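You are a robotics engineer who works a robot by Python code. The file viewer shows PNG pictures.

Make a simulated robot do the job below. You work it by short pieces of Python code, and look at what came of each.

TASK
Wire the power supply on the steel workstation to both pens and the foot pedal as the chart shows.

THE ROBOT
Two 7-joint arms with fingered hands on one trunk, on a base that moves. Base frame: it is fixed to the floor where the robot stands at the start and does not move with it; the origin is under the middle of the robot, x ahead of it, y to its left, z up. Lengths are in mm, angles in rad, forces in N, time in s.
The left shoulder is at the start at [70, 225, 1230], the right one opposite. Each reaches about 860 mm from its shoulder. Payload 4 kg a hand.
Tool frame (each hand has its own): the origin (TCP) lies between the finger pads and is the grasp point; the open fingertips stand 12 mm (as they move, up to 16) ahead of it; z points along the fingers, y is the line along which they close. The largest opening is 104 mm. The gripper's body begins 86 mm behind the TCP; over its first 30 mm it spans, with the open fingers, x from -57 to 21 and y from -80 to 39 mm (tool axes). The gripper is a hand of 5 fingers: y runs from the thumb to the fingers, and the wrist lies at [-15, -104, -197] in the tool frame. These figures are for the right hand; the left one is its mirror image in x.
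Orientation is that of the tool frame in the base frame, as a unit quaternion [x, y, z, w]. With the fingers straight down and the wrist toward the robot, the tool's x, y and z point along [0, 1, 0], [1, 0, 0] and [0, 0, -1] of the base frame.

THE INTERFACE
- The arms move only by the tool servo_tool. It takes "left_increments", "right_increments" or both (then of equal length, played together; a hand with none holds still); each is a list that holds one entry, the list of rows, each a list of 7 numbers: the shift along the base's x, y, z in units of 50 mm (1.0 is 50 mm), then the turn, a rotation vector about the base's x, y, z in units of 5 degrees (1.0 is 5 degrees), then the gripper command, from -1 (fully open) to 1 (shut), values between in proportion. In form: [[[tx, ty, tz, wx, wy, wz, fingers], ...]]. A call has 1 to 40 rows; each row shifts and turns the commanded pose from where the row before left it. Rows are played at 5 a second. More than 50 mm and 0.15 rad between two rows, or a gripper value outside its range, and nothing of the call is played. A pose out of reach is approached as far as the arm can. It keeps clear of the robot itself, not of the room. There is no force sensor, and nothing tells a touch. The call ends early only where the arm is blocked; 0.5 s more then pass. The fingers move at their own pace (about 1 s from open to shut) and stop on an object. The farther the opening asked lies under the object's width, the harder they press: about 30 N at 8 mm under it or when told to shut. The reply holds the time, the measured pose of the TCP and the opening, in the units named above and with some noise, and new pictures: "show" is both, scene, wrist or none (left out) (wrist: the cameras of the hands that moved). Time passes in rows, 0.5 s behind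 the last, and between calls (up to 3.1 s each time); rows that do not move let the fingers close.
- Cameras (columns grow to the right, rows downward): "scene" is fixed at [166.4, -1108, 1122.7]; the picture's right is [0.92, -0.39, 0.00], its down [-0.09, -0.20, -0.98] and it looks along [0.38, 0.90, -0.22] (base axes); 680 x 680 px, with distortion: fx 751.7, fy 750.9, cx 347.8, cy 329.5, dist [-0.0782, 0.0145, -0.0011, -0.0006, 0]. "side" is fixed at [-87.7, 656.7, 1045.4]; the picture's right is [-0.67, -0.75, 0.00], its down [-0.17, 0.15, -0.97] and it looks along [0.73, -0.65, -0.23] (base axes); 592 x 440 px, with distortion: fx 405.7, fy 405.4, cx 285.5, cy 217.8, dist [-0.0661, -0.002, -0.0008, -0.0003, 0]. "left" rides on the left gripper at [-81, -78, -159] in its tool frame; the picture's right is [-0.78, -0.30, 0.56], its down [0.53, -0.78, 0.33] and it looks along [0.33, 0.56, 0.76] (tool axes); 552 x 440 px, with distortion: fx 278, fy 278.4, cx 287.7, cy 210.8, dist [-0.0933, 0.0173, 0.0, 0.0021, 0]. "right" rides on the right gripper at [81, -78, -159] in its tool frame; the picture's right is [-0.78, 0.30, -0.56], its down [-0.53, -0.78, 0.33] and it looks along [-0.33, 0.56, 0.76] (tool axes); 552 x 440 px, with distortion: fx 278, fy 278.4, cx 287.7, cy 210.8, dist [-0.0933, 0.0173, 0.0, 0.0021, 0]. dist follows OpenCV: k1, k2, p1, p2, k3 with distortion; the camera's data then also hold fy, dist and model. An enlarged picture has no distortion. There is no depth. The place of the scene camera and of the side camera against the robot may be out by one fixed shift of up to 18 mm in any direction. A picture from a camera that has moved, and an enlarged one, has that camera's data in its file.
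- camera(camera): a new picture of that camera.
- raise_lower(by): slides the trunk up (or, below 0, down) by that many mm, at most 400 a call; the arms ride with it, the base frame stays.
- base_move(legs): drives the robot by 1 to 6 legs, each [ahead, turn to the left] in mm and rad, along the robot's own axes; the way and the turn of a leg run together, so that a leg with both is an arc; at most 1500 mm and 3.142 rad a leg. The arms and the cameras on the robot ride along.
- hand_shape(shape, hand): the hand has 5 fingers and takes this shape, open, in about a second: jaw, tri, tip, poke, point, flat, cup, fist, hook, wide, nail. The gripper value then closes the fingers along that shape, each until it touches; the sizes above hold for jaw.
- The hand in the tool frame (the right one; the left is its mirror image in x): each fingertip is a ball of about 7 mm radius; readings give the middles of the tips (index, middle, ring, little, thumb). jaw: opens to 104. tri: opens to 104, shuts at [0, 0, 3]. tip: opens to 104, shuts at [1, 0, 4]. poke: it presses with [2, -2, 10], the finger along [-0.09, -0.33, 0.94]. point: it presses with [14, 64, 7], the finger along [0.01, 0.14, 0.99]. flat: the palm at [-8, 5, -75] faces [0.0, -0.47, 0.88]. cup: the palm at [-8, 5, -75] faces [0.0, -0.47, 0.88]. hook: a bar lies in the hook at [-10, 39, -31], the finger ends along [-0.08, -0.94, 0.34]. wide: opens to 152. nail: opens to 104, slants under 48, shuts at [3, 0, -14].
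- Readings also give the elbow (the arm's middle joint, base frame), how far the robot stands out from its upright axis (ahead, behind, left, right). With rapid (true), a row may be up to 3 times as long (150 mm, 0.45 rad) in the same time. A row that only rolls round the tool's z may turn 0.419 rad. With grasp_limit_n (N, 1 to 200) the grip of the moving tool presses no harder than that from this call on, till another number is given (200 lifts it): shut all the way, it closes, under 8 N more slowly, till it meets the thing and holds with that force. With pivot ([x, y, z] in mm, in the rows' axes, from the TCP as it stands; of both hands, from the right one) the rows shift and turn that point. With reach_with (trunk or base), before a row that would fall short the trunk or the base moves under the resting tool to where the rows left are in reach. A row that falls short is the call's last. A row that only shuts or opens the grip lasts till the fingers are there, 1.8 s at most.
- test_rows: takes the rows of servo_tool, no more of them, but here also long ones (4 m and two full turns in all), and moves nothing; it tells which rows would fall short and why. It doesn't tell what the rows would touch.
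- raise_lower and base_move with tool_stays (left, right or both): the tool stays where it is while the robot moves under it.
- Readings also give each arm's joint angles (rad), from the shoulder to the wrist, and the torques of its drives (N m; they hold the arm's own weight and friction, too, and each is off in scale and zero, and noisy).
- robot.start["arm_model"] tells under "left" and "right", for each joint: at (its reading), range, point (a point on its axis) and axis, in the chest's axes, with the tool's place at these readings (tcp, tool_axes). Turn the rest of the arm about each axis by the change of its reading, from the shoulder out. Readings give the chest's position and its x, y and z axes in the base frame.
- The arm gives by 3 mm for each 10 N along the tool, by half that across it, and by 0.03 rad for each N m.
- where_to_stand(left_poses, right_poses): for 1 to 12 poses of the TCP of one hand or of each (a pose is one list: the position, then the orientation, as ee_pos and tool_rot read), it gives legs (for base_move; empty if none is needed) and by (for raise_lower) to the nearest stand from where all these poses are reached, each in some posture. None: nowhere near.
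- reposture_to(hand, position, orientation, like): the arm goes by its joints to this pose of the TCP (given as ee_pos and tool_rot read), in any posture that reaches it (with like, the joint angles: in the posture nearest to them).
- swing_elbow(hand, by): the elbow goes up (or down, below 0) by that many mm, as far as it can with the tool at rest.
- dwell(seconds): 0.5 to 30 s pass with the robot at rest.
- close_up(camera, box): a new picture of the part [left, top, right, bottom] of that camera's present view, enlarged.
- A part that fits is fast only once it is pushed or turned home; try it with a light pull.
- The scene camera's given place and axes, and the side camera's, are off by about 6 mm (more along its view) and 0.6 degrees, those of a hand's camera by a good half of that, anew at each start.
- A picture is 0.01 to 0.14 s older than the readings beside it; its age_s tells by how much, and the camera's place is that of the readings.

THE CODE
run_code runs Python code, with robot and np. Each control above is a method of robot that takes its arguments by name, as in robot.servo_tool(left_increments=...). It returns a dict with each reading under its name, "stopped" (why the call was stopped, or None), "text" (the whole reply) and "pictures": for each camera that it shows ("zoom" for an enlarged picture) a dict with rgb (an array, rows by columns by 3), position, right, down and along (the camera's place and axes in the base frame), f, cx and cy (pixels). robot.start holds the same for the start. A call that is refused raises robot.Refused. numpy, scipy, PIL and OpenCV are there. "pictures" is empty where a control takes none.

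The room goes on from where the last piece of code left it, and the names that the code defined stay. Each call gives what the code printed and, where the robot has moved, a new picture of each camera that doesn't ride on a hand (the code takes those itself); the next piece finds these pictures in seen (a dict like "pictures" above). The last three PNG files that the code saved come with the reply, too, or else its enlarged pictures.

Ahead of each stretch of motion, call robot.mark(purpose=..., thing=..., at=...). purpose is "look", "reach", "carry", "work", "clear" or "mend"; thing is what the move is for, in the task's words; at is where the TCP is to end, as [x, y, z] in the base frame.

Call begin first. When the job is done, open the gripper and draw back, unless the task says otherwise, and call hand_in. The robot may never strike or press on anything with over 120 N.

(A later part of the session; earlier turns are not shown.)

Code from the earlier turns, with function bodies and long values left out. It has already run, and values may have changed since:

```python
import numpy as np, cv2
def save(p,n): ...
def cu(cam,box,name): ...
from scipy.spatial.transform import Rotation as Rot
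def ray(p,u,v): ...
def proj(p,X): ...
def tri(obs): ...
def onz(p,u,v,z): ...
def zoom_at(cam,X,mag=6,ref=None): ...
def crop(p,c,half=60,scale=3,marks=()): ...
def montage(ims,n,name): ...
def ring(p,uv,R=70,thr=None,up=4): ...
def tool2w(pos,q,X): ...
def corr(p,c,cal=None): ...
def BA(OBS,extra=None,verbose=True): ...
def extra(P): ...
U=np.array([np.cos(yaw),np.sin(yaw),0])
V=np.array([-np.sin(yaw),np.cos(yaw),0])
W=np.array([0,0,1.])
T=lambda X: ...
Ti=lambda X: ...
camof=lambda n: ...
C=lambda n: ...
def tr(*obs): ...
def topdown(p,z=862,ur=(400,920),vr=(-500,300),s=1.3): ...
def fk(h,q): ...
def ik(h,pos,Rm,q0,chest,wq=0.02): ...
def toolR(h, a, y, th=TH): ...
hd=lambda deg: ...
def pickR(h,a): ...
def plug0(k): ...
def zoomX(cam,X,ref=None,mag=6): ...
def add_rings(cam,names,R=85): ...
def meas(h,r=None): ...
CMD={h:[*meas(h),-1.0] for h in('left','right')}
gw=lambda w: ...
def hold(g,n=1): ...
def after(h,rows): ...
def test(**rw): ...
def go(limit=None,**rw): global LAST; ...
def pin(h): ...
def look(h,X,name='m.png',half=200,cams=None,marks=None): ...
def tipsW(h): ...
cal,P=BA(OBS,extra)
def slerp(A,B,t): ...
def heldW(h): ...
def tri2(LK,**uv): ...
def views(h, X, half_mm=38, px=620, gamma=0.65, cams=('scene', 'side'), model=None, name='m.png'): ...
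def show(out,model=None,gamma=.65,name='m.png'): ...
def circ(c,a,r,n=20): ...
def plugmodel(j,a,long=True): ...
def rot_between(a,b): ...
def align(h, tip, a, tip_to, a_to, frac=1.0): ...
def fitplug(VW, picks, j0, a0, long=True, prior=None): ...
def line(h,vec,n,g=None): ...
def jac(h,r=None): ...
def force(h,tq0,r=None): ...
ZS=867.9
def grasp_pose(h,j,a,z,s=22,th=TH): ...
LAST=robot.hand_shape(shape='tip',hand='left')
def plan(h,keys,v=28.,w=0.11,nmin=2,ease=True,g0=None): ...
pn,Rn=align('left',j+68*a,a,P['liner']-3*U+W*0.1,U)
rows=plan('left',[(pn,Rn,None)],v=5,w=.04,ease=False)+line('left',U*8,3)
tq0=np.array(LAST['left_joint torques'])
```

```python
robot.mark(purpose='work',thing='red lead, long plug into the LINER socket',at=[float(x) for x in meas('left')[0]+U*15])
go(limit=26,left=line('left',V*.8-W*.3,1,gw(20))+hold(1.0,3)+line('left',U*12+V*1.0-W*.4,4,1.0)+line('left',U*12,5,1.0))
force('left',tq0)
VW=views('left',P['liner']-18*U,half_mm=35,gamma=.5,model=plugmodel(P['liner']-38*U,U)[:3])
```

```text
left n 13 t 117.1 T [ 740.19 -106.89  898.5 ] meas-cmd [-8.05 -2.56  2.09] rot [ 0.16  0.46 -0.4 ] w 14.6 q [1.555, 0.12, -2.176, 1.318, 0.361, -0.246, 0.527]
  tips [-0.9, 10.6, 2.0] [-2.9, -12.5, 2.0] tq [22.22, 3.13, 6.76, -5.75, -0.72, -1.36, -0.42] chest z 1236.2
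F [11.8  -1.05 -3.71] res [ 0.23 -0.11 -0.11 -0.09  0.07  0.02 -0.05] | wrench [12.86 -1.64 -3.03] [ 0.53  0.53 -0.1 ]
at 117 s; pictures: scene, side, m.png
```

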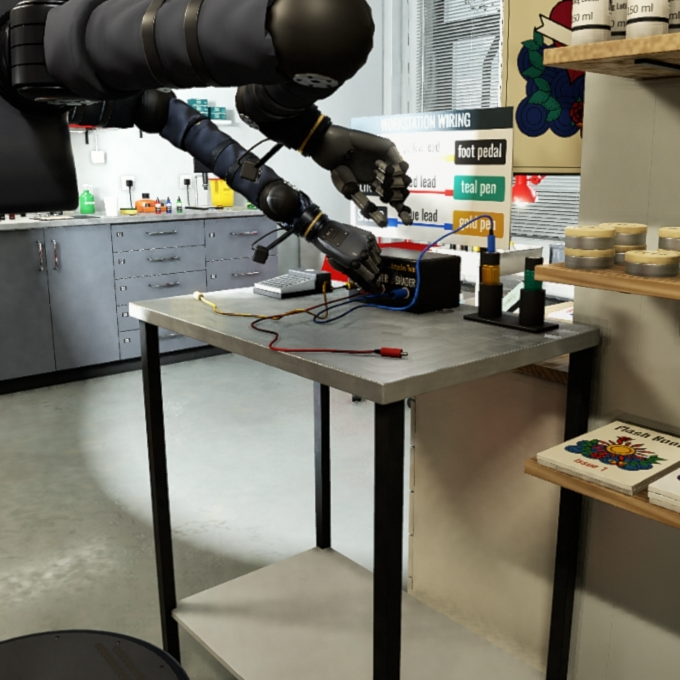

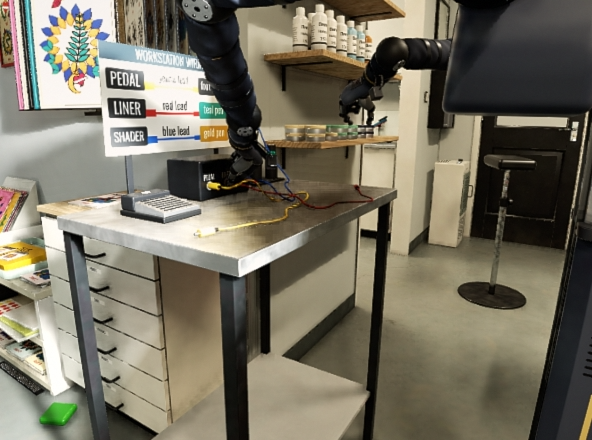

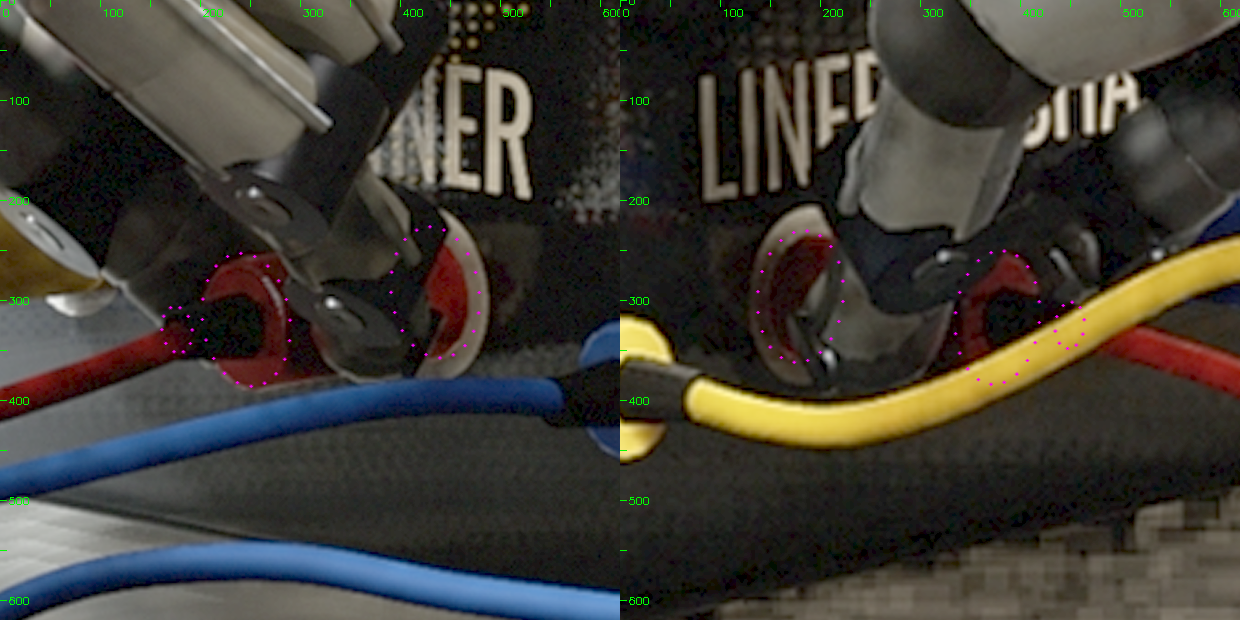

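```python
go(left=line('left',U*3,2))
VW0=views('left',P['liner']-18*U,half_mm=35,gamma=.5,model=plugmodel(P['liner']-38*U,U)[:3],name='m0.png')
p,_=meas('left'); lag=(CMD['left'][0]-p)@U
go(left=line('left',-U*(lag-.5)-V*1.2+W*.5,3)+line('left',-U*3.5,2))
force('left',tq0)
VW=views('left',P['liner']-18*U,half_mm=35,gamma=.5,model=plugmodel(P['liner']-38*U,U)[:3])
cy=onz(corr(seen['side'],'side'),204,233,868); print(T(cy))
VW2=views('left',cy,half_mm=45,gamma=1.1,name='m2.png')
```

```text
left n 2 t 117.9 T [ 740.67 -107.03  898.4 ] meas-cmd [-10.57  -2.7    1.99] rot [ 0.09  0.32 -0.29] w 14.6 q [1.555, 0.117, -2.18, 1.307, 0.368, -0.237, 0.527]
  tips [-0.9, 10.6, 2.0] [-2.9, -12.5, 2.0] tq [22.46, 4.17, 7.72, -7.59, -0.93, -1.71, -0.56] chest z 1237.0
left n 5 t 119.3 T [ 737.6  -105.41  897.2 ] meas-cmd [-0.07  0.12  0.29] rot [ 0.27 -0.08  0.04] w 13.8 q [1.548, 0.134, -2.159, 1.346, 0.346, -0.279, 0.524]
  tips [-2.0, 11.4, 3.0] [-1.3, -11.5, 2.2] tq [18.71, 1.09, 6.74, 0.2, -0.04, 0.24, 0.08] chest z 1237.4
F [-4.95  4.33  1.24] res [-0.42  0.09  0.48 -0.1  -0.03 -0.02  0.06] | wrench [-4.91  4.02  0.56] [-0.34 -0.31  0.1 ]
[548.03 197.9  868.  ]
at 119 s; pictures: scene, side, m0.png, m.png, m2.png
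```

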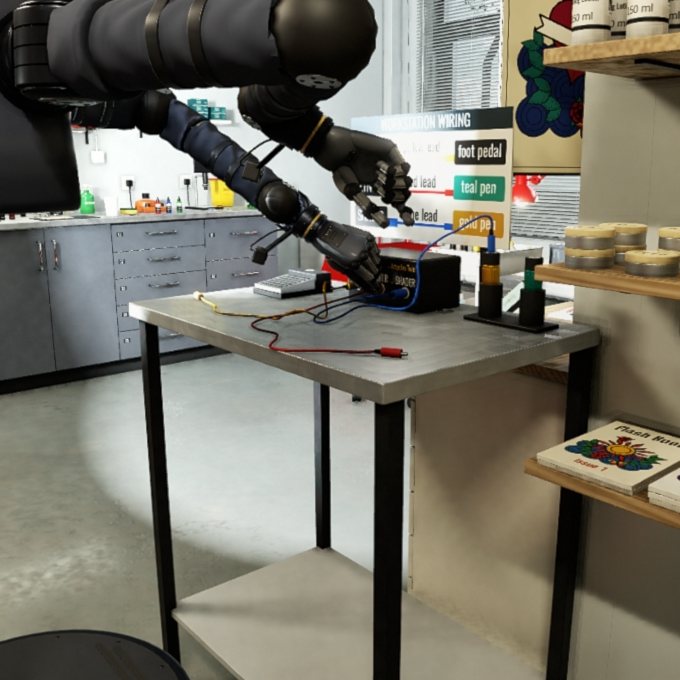

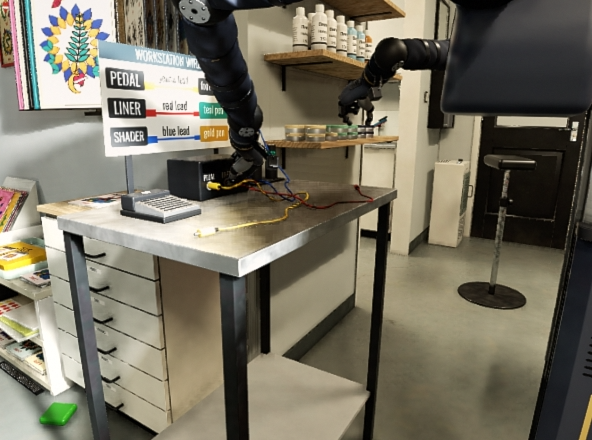

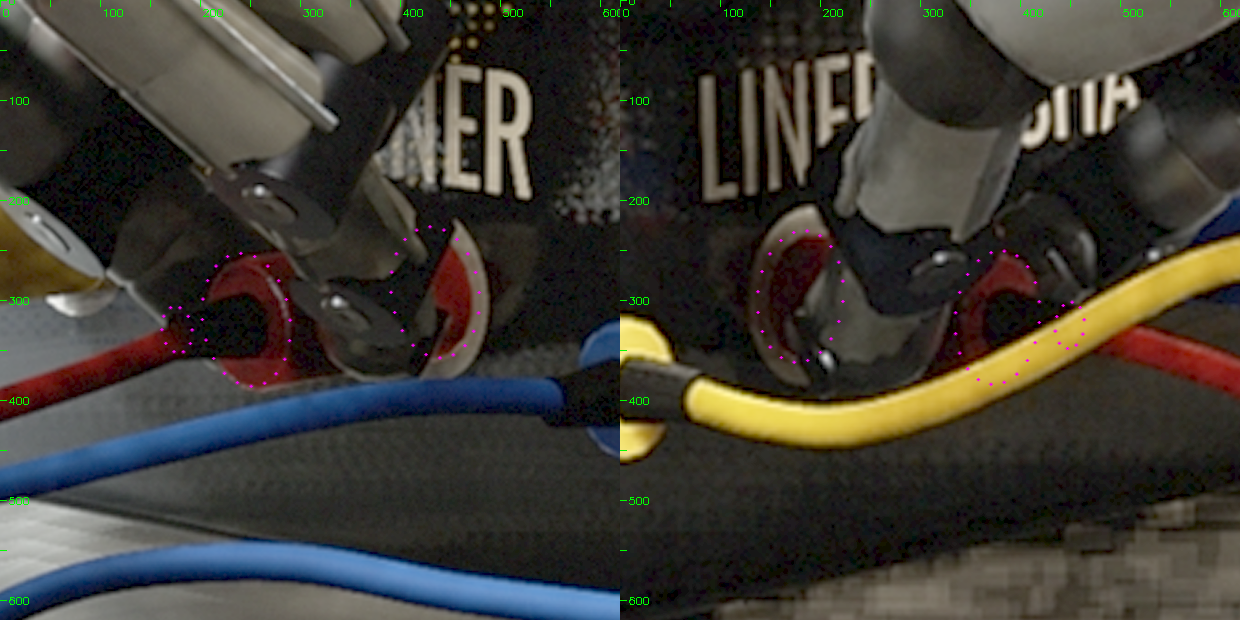

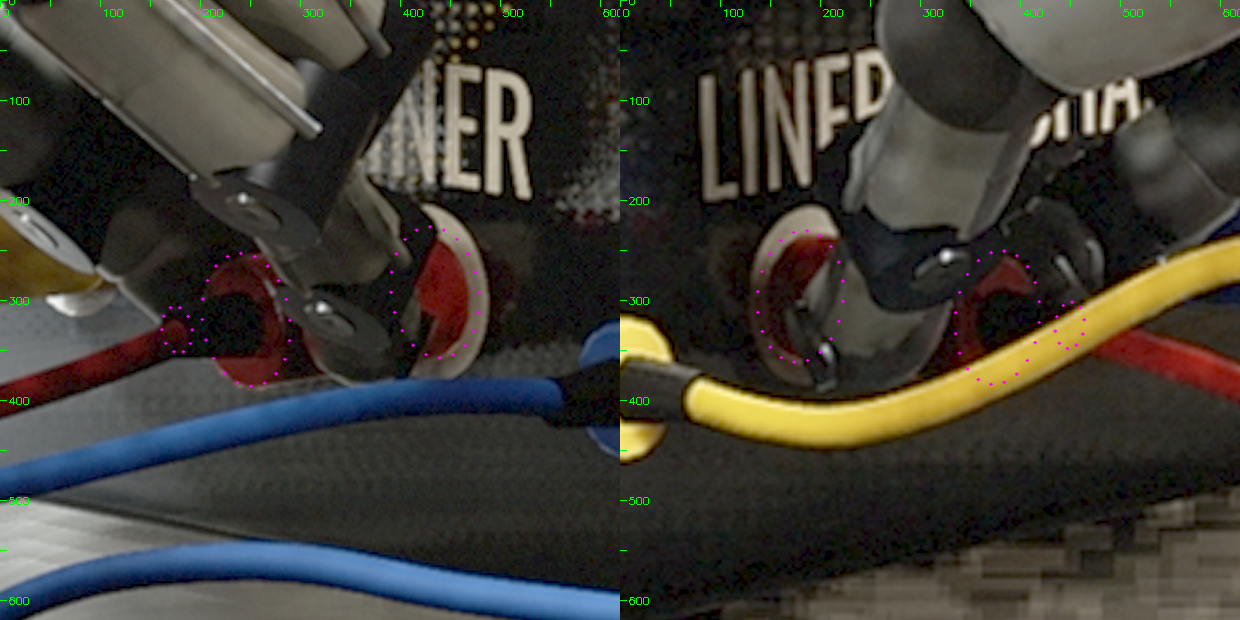

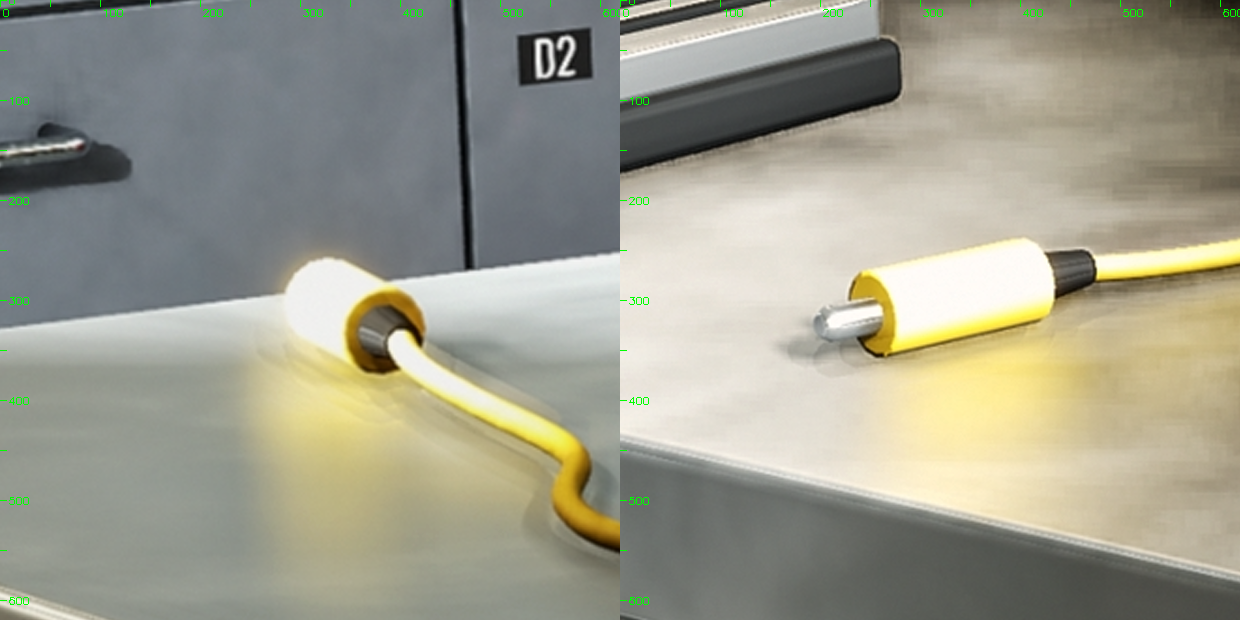

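```python
jy,ay=fitplug(VW2,[('scene',0,397,342),('scene',10.3,386,331),('scene',38.5,327,301),('side',0,472,267),('side',38.5,253,313),('side',46.2,205,323),('side',10.3,412,281)],cy-24*hd(75),hd(75),long=False)
pg,Rg,c,d=grasp_pose('left',jy,ay,ZS,s=23)
pl,Rl_,_=CMD['left']
rl=line('left',U*1.5,1,gw(34))+hold(gw(34),1)
sv=CMD['left']; CMD['left']=after('left',rl)
rl+=plan('left',[(pl+W*48-U*15,Rl_,None),(Ti([640,50,995]),slerp(Rl_,Rg,.55),None),(pg+W*75-d*10,Rg,None),(pg+W*20,Rg,gw(34))],v=30,w=.11); CMD['left']=sv
test(left=rl)
robot.mark(purpose='clear',thing='red lead, long plug',at=[float(x) for x in pl+W*48-U*15])
go(limit=12,left=rl[:7])
robot.mark(purpose='reach',thing='yellow lead, short plug',at=[float(x) for x in pg])
go(left=rl[7:])
VW=views('left',c+W*10,half_mm=45,cams=('scene','side','left'),gamma=1.0,model=plugmodel(jy,ay,False)+list(tipsW('left')))
```

```text
res [[3.9, 0.6], [-5.0, 0.3], [0.9, -0.0], [-0.9, 0.4], [-1.6, 0.4], [0.3, 0.0], [2.0, -1.7]]
j [545.2  166.18 867.73] tip [556.27 212.88 867.94] axis [0.23 0.97 0.  ] deg [13.34 76.65  0.25]
every row is in reach
left fingertips at the last pose, as now bent (base frame): [[486.0, 334.0, 888.0], [475.0, 297.0, 939.0], [473.0, 303.0, 955.0], [471.0, 308.0, 967.0], [463.0, 332.0, 889.0]]
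left n 7 t 121.1 T [690.47 -59.15 976.4 ] meas-cmd [ 0.27 -0.59 -0.47] rot [-0.18  0.18  0.02] w 32.6 q [1.712, 0.305, -2.086, 1.775, 0.433, -0.674, 0.6]
  tips [-0.1, 23.5, 4.4] [0.0, -25.1, 3.3] tq [18.71, 0.46, 8.13, -1.04, -0.52, 0.06, -0.17] chest z 1238.4
left n 14 t 124.3 T [549.1  185.01 890.9 ] meas-cmd [-0.79 -0.93  0.31] rot [0.04 0.03 0.17] w 32.6 q [1.504, 0.483, -2.21, 2.164, 0.456, -1.81, 1.415]
  tips [-0.1, 23.5, 4.4] [0.0, -25.1, 3.3] tq [14.42, 1.43, 5.39, 1.83, -0.72, -0.68, 0.01] chest z 1228.9
at 124 s; pictures: scene, side, m.png, b_m.png
```

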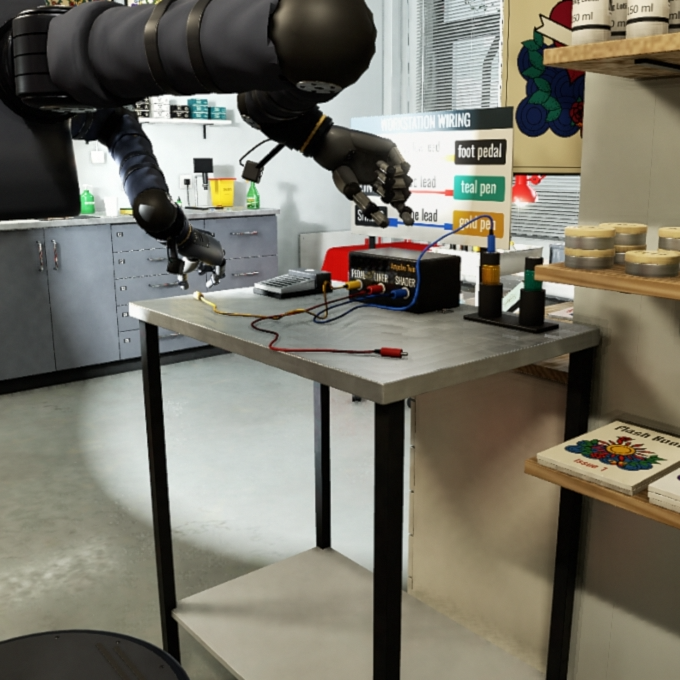

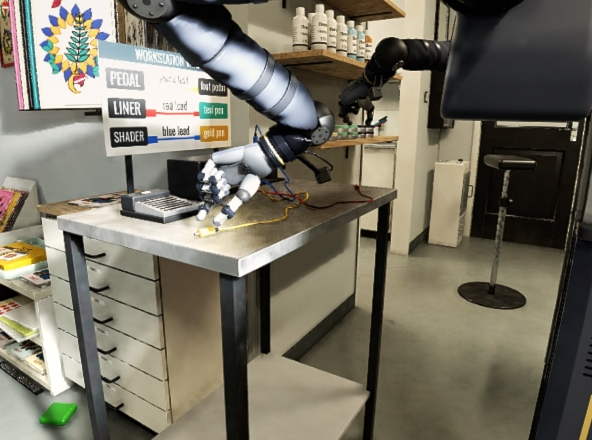

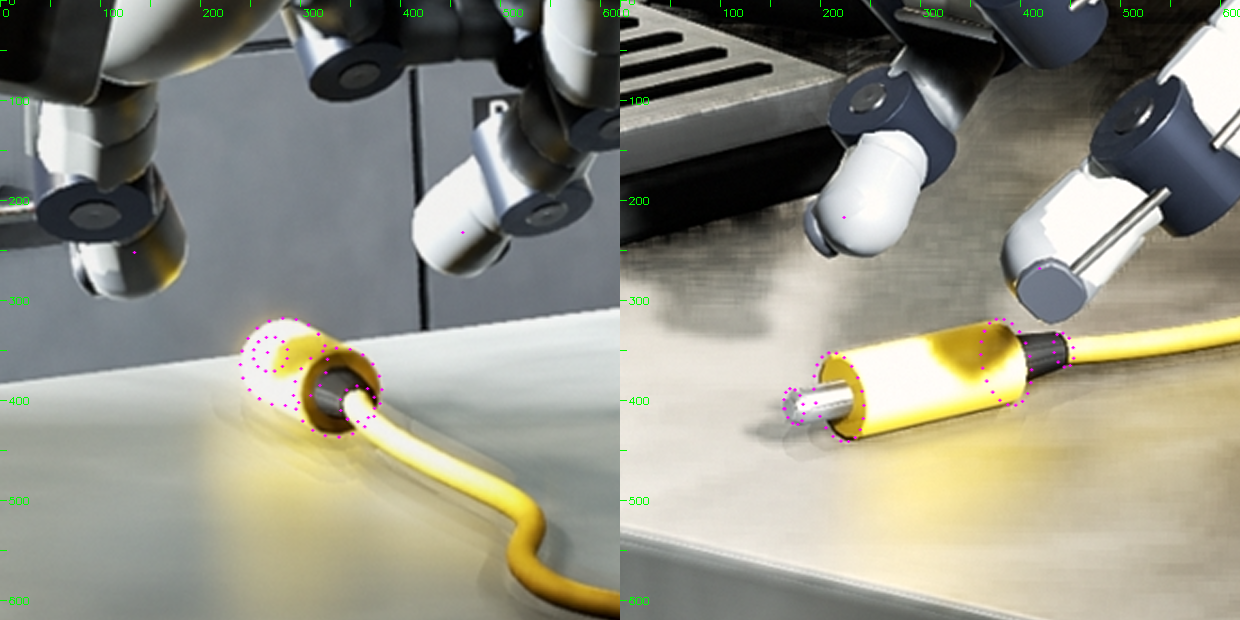

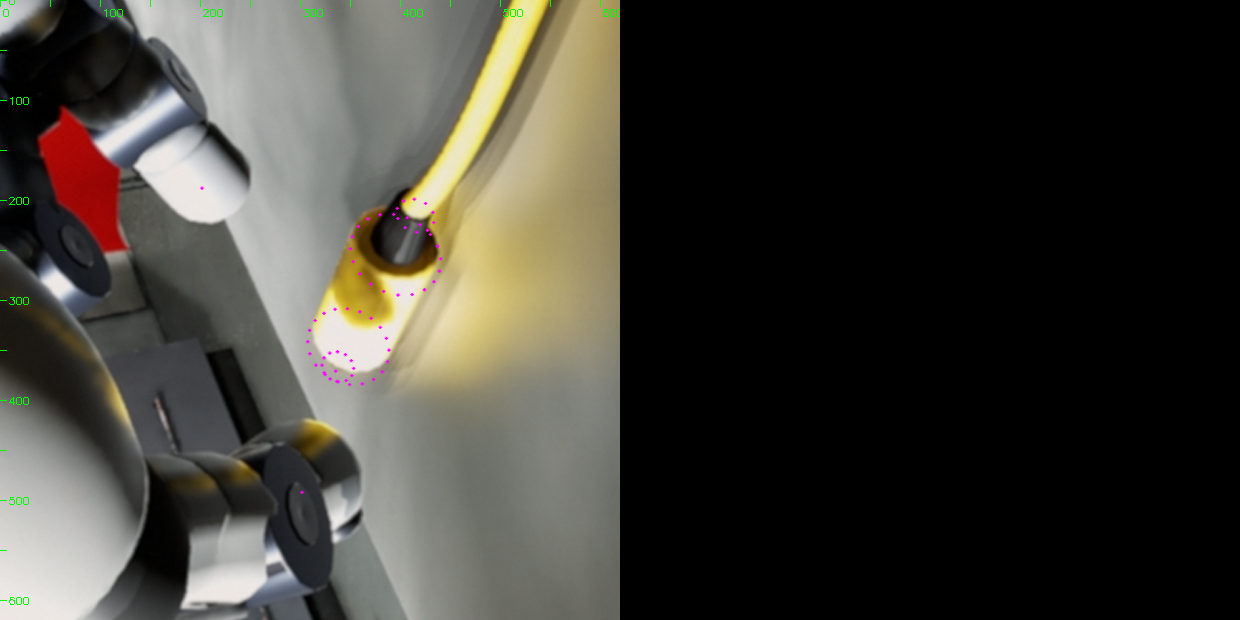

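```python
bi,e1=tri2(VW,scene=(460,227),side=(243,210)); bt,e2=tri2(VW,scene=(136,247),side=(433,262))
p,Rm=meas('left'); mid=(bi+bt)/2+Rm@np.array([0,0,.4]); print(T(bi),e1,T(bt),e2,T(c),T(p+Rm@np.array([0,0,3.8])))
dl=c-mid-W*3.2; print(T(dl))
go(left=plan('left',[(CMD['left'][0]+dl,None,gw(22))],v=9)+hold(1.0,3))
p,Rm=meas('left'); HL={'t':Rm.T@(jy+48*ay-p),'j':Rm.T@(jy-p)}; print(HL)
VW=views('left',c,half_mm=30,cams=('scene','side'),gamma=1.0,model=plugmodel(jy,ay,False),name='m0.png')
Ri=toolR('left',-W,hd(45)); pi=P['foot']+12*W-Ri@HL['t']; print(T(pi))
p0,Rg,_=CMD['left']
rows=plan('left',[(p0+W*45,Rg,None),(Ti([660,160,975]),slerp(Rg,Ri,.55),None),(pi+W*28-U*20,Ri,None),(pi,Ri,None)],v=20,w=.09)
test(left=rows); print(len(rows))
```

```text
[570.98 180.33 888.72] [0.2, 0.2] [524.42 191.02 889.38] [0.2, 0.2] [550.5  188.56 867.9 ] [549.71 187.63 888.21]
[  2.74   2.61 -24.07]
left n 8 t 126.5 T [553.39 186.16 870.2 ] meas-cmd [ 0.76 -2.39  3.68] rot [ 0.06 -0.5   0.13] w 15.9 q [1.461, 0.475, -2.229, 2.11, 0.407, -1.785, 1.426]
  tips [-0.8, 11.9, 3.5] [-0.4, -11.3, 1.1] tq [10.76, 0.96, 3.52, 2.09, 0.43, 0.49, 0.04] chest z 1229.1
{'t': array([17.22, -3.32, 20.49]), 'j': array([-16.77,  -3.43, -13.4 ])}
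[773.88 131.3  941.67]
every row is in reach
left fingertips at the last pose, as now bent (base frame): [[714.0, 351.0, 940.0], [663.0, 361.0, 976.0], [648.0, 367.0, 969.0], [638.0, 373.0, 965.0], [701.0, 332.0, 941.0]]
27
at 127 s; pictures: scene, side, m0.png
```

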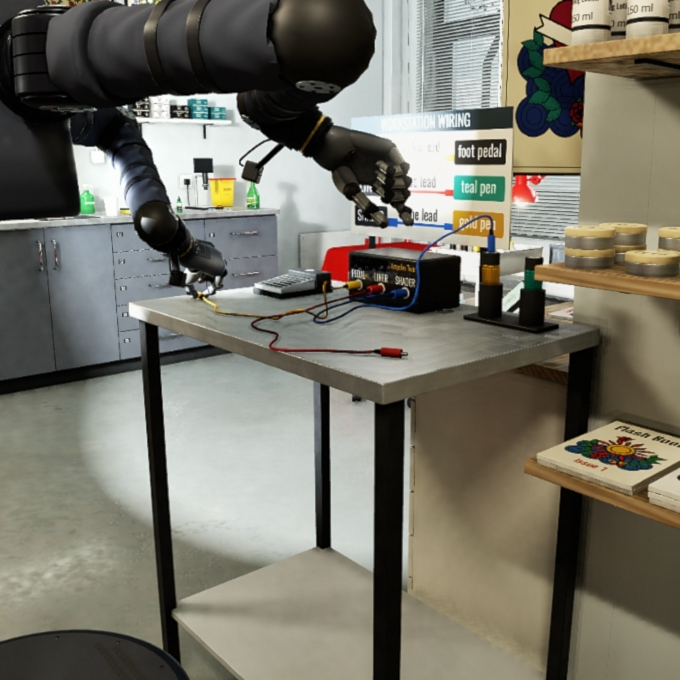

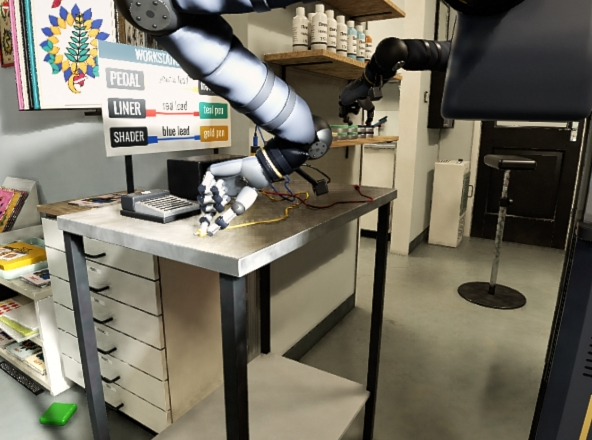

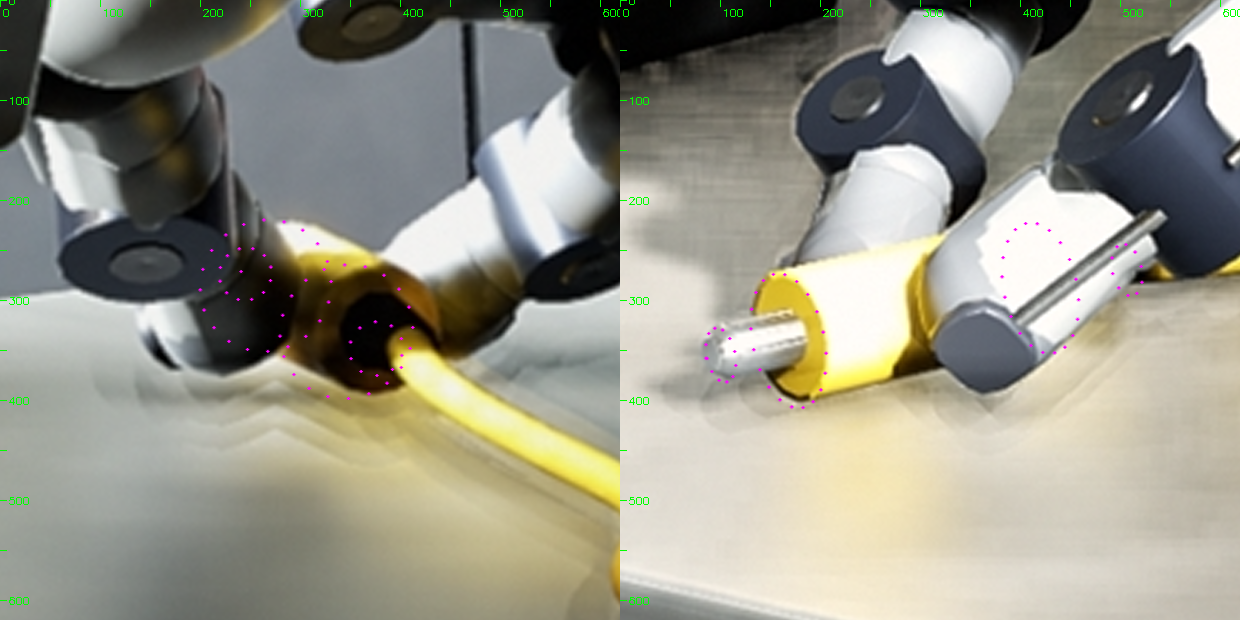

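```python
HL['t'][1]=HL['j'][1]=-0.9
pi=P['foot']+12*W-Ri@HL['t']
rows=hold(1.0,1)+plan('left',[(p0+W*48,Rg,None),(Ti([660,160,975]),slerp(Rg,Ri,.55),None),(pi+W*28-U*20,Ri,None),(pi,Ri,None)],v=20,w=.09)
robot.mark(purpose='carry',thing='yellow lead, short plug to the foot pedal',at=[float(x) for x in pi-W*21])
go(left=rows)
HELD=HL; j,t=heldW('left'); a=(t-j)/48
VW=views('left',P['foot']+30*W,half_mm=40,cams=('scene','side','left'),gamma=.8,model=plugmodel(j,a,False)+[circ(P['foot'],W,9,24)])
```

```text
left n 28 t 132.5 T [770.95 129.24 942.5 ] meas-cmd [-1.21 -0.35  0.83] rot [-0.12 -0.26 -0.08] w 9.5 q [1.23, 0.716, -1.599, 1.7, 0.279, -1.026, 2.487]
  tips [-1.3, 10.9, 4.1] [-0.7, -11.4, 2.6] tq [16.44, 2.16, 8.16, 2.04, -0.92, 0.05, -0.06] chest z 1230.2
at 133 s; pictures: scene, side, m.png, b_m.png
```

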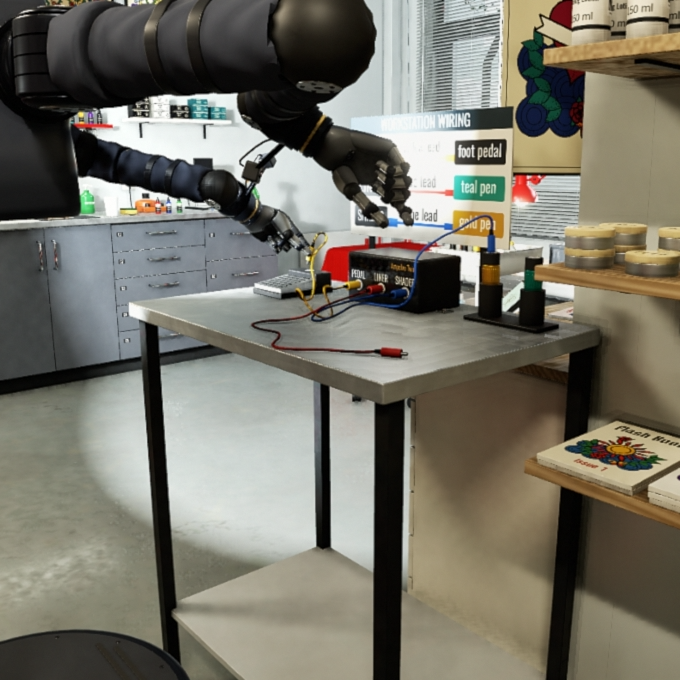

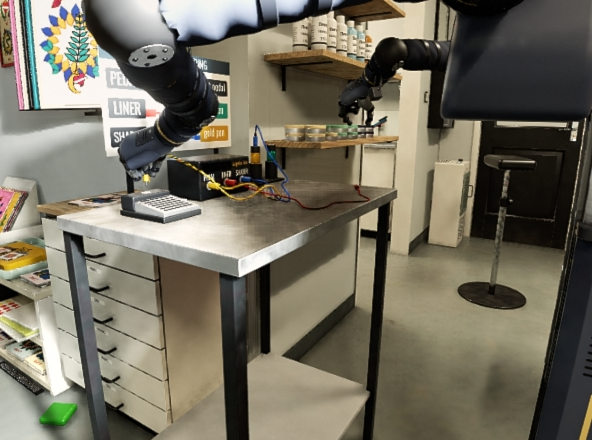

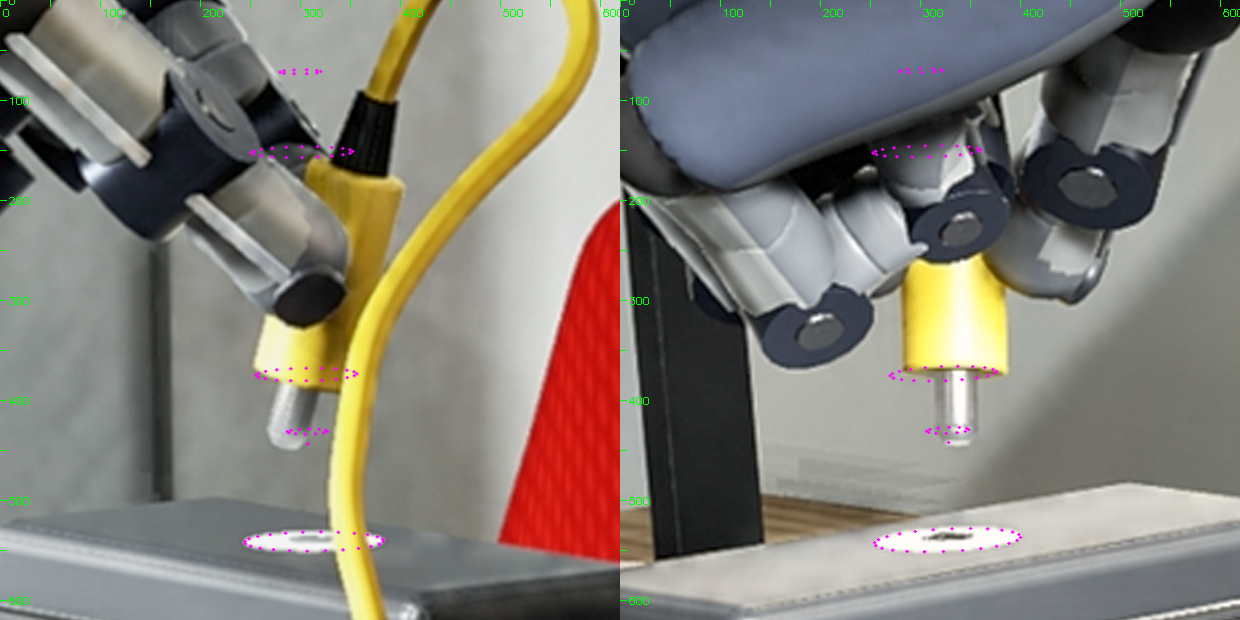

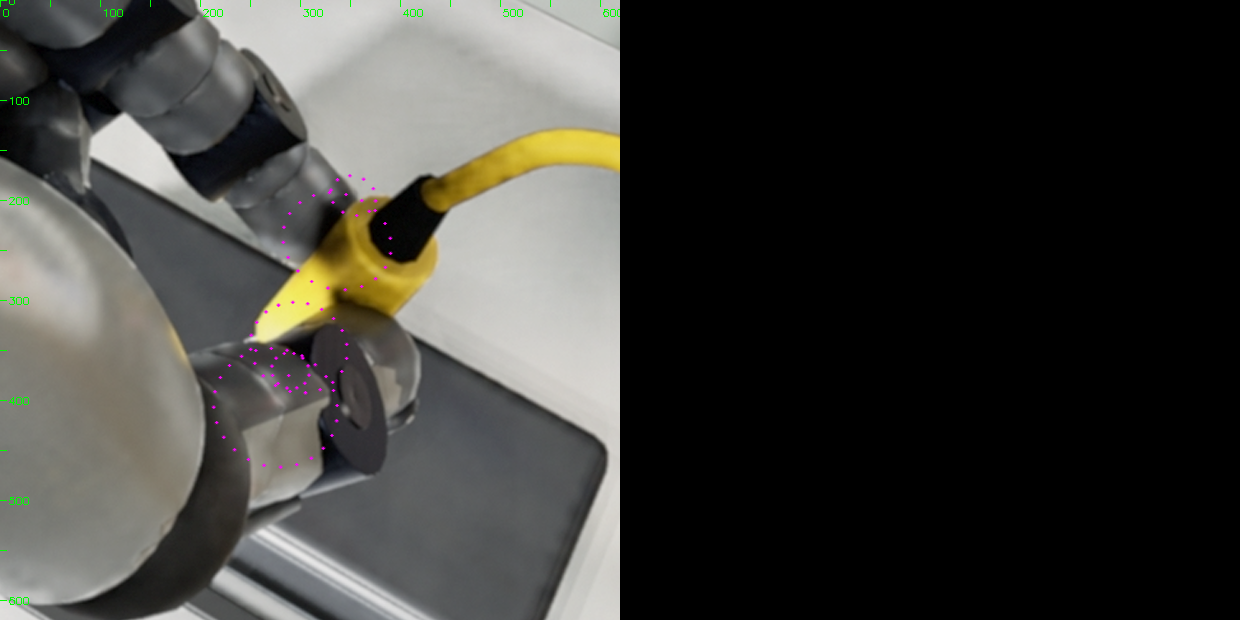

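```python
j,a=fitplug(VW,[('scene',0,377,95),('scene',10.3,358,170),('scene',38.5,302,380),('scene',47.7,285,447),('side',38.5,336,372),('side',47.7,338,445),('left',0,433,192),('left',10.3,393,237)],j,a,long=False)
Fp,e=tri2(VW,scene=(313.5,541),side=(328,539)); print(T(Fp),e,T(P['foot']))
pc,Rc,_=CMD['left']; bv=-np.cross(-W,Rc[:,1]); bv/=np.linalg.norm(bv); print(T(bv))
for x in tipsW('left'):
    s=(x-j)@a; o=x-j-s*a; print(s,'b',o@bv,'y',o@Rc[:,1])
pn,Rn=align('left',j+47.7*a,a,Fp+3*W,-W,frac=.65)
print(T(pn),np.degrees(Rot.from_matrix(Rn@Rc.T).magnitude()))
# knuckle clearance when seated
for nm,x in dict(littlePIP=[45,33,-52],littleDIP=[42,8,-55],ringPIP=[28,33,-38],ringDIP=[26,8,-40],midPIP=[11,33,-32]).items():
    print(nm,T(pn-W*12.5+Rn@np.array(x,float)-Fp))
```

```text
res [[2.4, -4.6], [0.7, -2.2], [0.5, -1.4], [-0.8, 0.0], [-1.8, 4.4], [1.3, 2.2], [-1.1, -0.5], [-0.0, 3.1]]
j [779.   119.54 961.47] tip [768.89 127.77 915.27] axis [-0.21  0.17 -0.96] deg [-12.16   9.87 -74.24]
[773.1  127.26 903.04] [0.0, 0.0] [773.16 127.32 903.  ]
[-0.71  0.71  0.  ]
22.142799652790096 b 2.7266363001241625 y 12.681202982927427
22.603975669185814 b 4.120763707653599 y -9.60495151517736
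[772.69 132.07 931.97] 10.24354357621479
littlePIP [-25.45  76.55   9.76]
littleDIP [-43.68  59.33  13.48]
ringPIP [-10.51  61.51  15.73]
ringDIP [-28.55  44.12  18.05]
midPIP [-0.29 51.05 26.26]
at 133 s; pictures: none, as the robot has not moved
```

```python
dR=Rn@Rc.T; a_new=dR@a
go(left=plan('left',[(pn,Rn,None)],v=5,w=.05))
VW=views('left',Fp+22*W,half_mm=32,cams=('scene','side'),gamma=.8,model=plugmodel(Fp+3*W-47.7*a_new,a_new,False)+[circ(Fp,W,9,24)])
```

```text
left n 6 t 134.0 T [771.44 131.6  932.4 ] meas-cmd [-1.26 -0.47  0.43] rot [-0.22  0.19 -0.26] w 9.3 q [1.068, 0.749, -1.503, 1.695, 0.014, -0.915, 2.662]
  tips [-1.3, 10.9, 4.1] [0.2, -11.3, 1.8] tq [16.5, 3.57, 8.4, 2.2, -1.01, 0.2, -0.08] chest z 1230.5
at 134 s; pictures: scene, side, m.png
```

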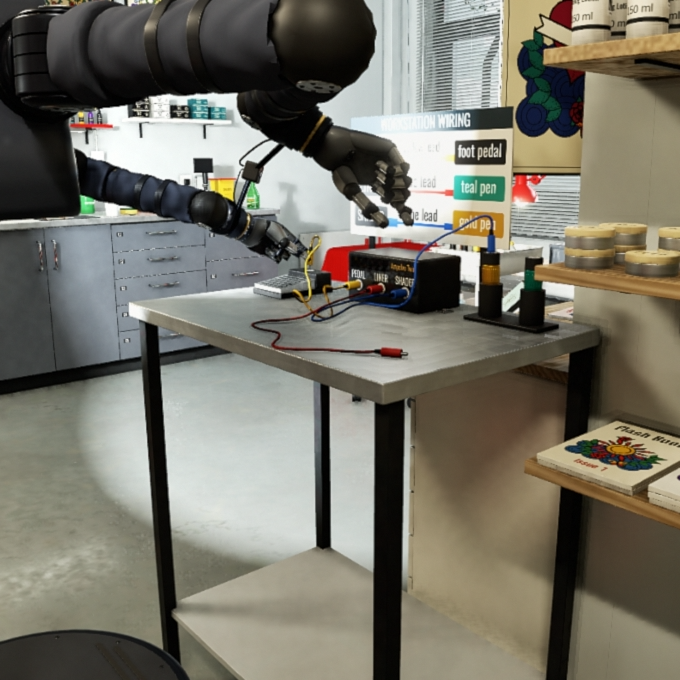

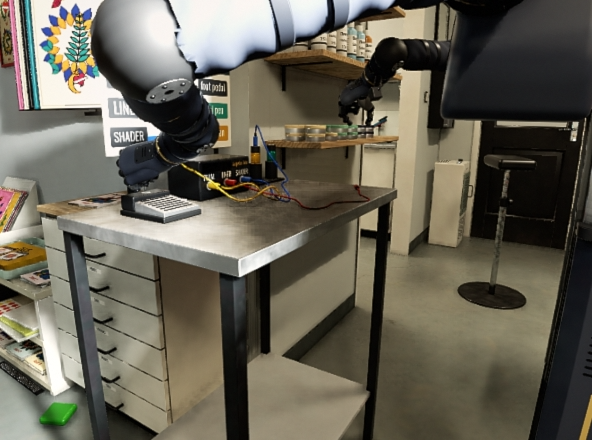

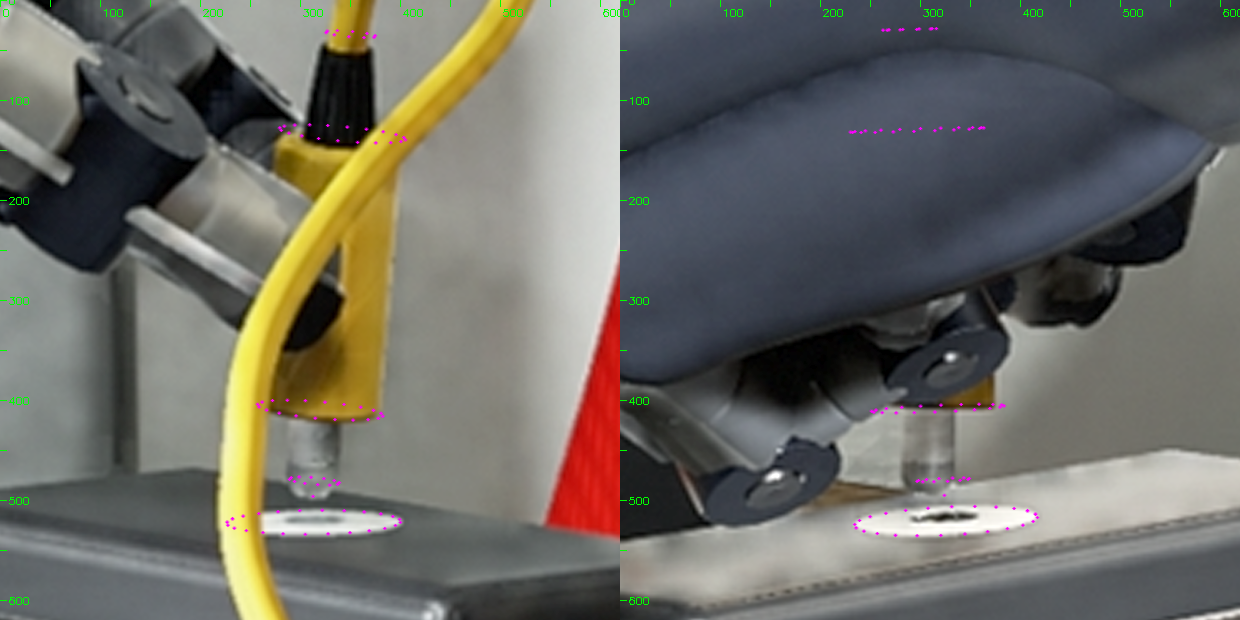

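```python
tp,e=tri2(VW,scene=(311,498),side=(308,494)); dl=Fp-tp; print(T(dl),e); dl[2]=0
robot.mark(purpose='work',thing='yellow lead, short plug into the foot pedal',at=[float(x) for x in pn-W*12])
go(left=line('left',dl-W*.5,1)+line('left',-W*4.5,2)+line('left',-W*4+bv*.8,2)); tq0=np.array(LAST['left_joint torques'])
VW=views('left',Fp+20*W,half_mm=32,cams=('scene','side','left'),gamma=.7,model=plugmodel(Fp+43.2*W,-W,False)[:3]+[circ(Fp,W,9,24)])
```

```text
[-0.79 -1.31 -2.58] [0.3, 0.3]
left n 5 t 135.5 T [769.88 130.91 925.7 ] meas-cmd [-1.46 -0.42  2.73] rot [-0.33  0.02 -0.24] w 8.5 q [1.049, 0.742, -1.499, 1.684, -0.012, -0.911, 2.676]
  tips [-1.3, 10.9, 4.1] [-1.0, -9.9, 1.4] tq [13.2, 2.65, 6.47, 2.05, -0.4, 0.02, -0.18] chest z 1229.6
at 135 s; pictures: scene, side, m.png, b_m.png
```

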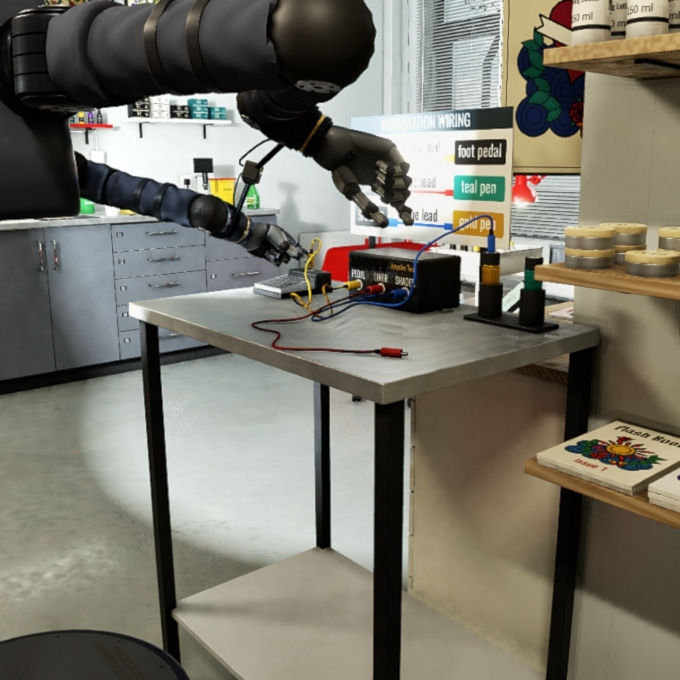

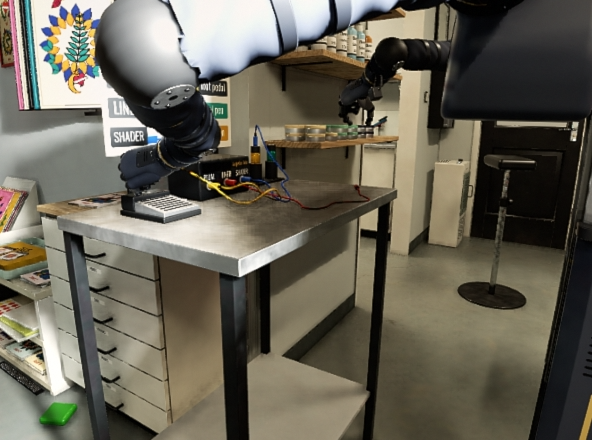

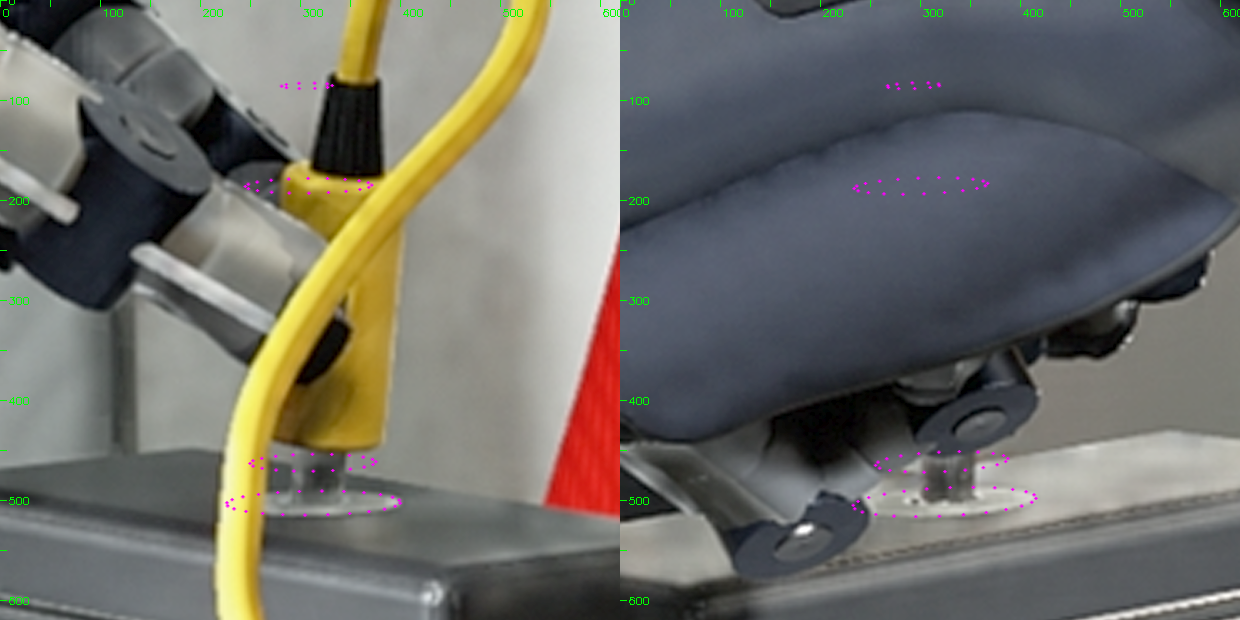

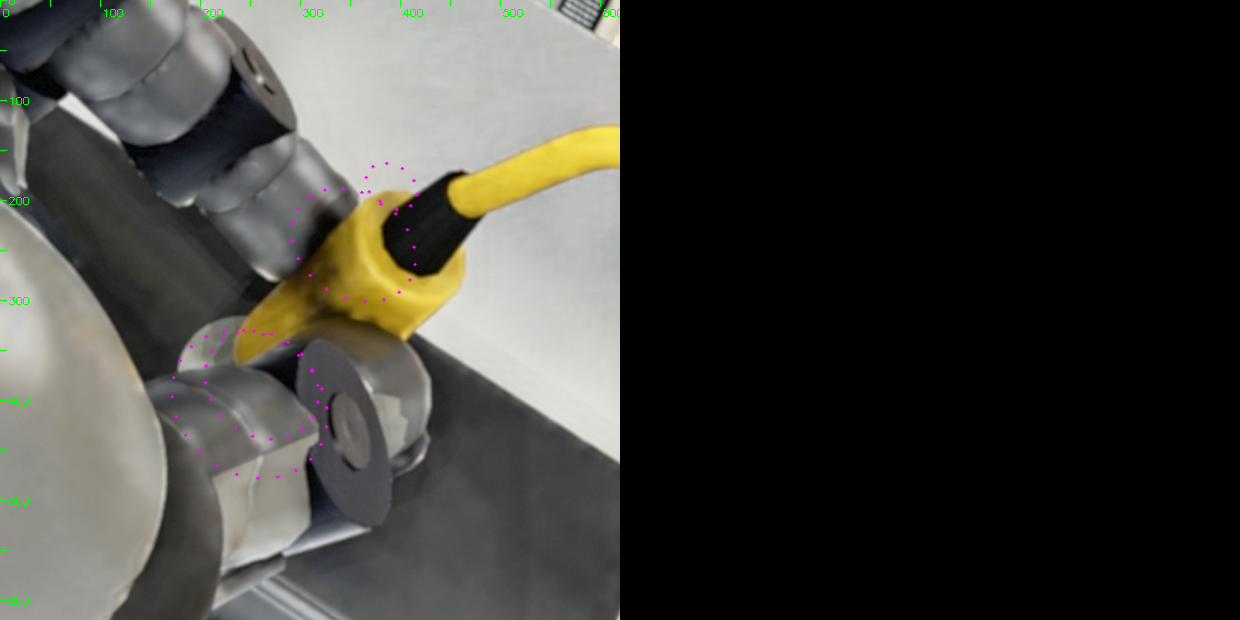

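```python
j,a=fitplug(VW,[('scene',0,354,80),('scene',10.3,346,176),('scene',38.5,324,444),('side',41.5,329,476),('left',0,463,197),('left',10.3,412,250)],Fp+44*W,-W,long=False)
pc,Rc,_=CMD['left']; yv=Rc[:,1].copy(); yv[2]=0; yv/=np.linalg.norm(yv)
print('lean of top: b',np.degrees(-a@bv),'y',np.degrees(-a@yv))
for x in tipsW('left'):
    s=(x-j)@a; o=x-j-s*a; print(s,'b',o@bv,'y',o@yv,T(x-Fp))
show(VW,plugmodel(j,a,False)+[circ(Fp,W,9,24)],.7,name='m2.png')
```

```text
res [[4.8, -1.9], [3.4, 0.7], [-0.0, 0.8], [-0.0, -6.3], [-3.9, 2.4], [-5.5, 2.5]]
j [775.21 121.12 947.34] tip [773.1  126.94 899.74] axis [-0.04  0.12 -0.99] deg [ -2.52   6.97 -82.58]
lean of top: b -6.697406437523429 y -3.1509189821767793
24.088007895811558 b 3.740642315255555 y 12.74768615469386 [ 7.42  8.44 21.55]
22.24592701276087 b 6.400491336997991 y -7.95693984347102 [-9.02 -4.55 22.55]
at 135 s; pictures: m2.png, b_m2.png
```

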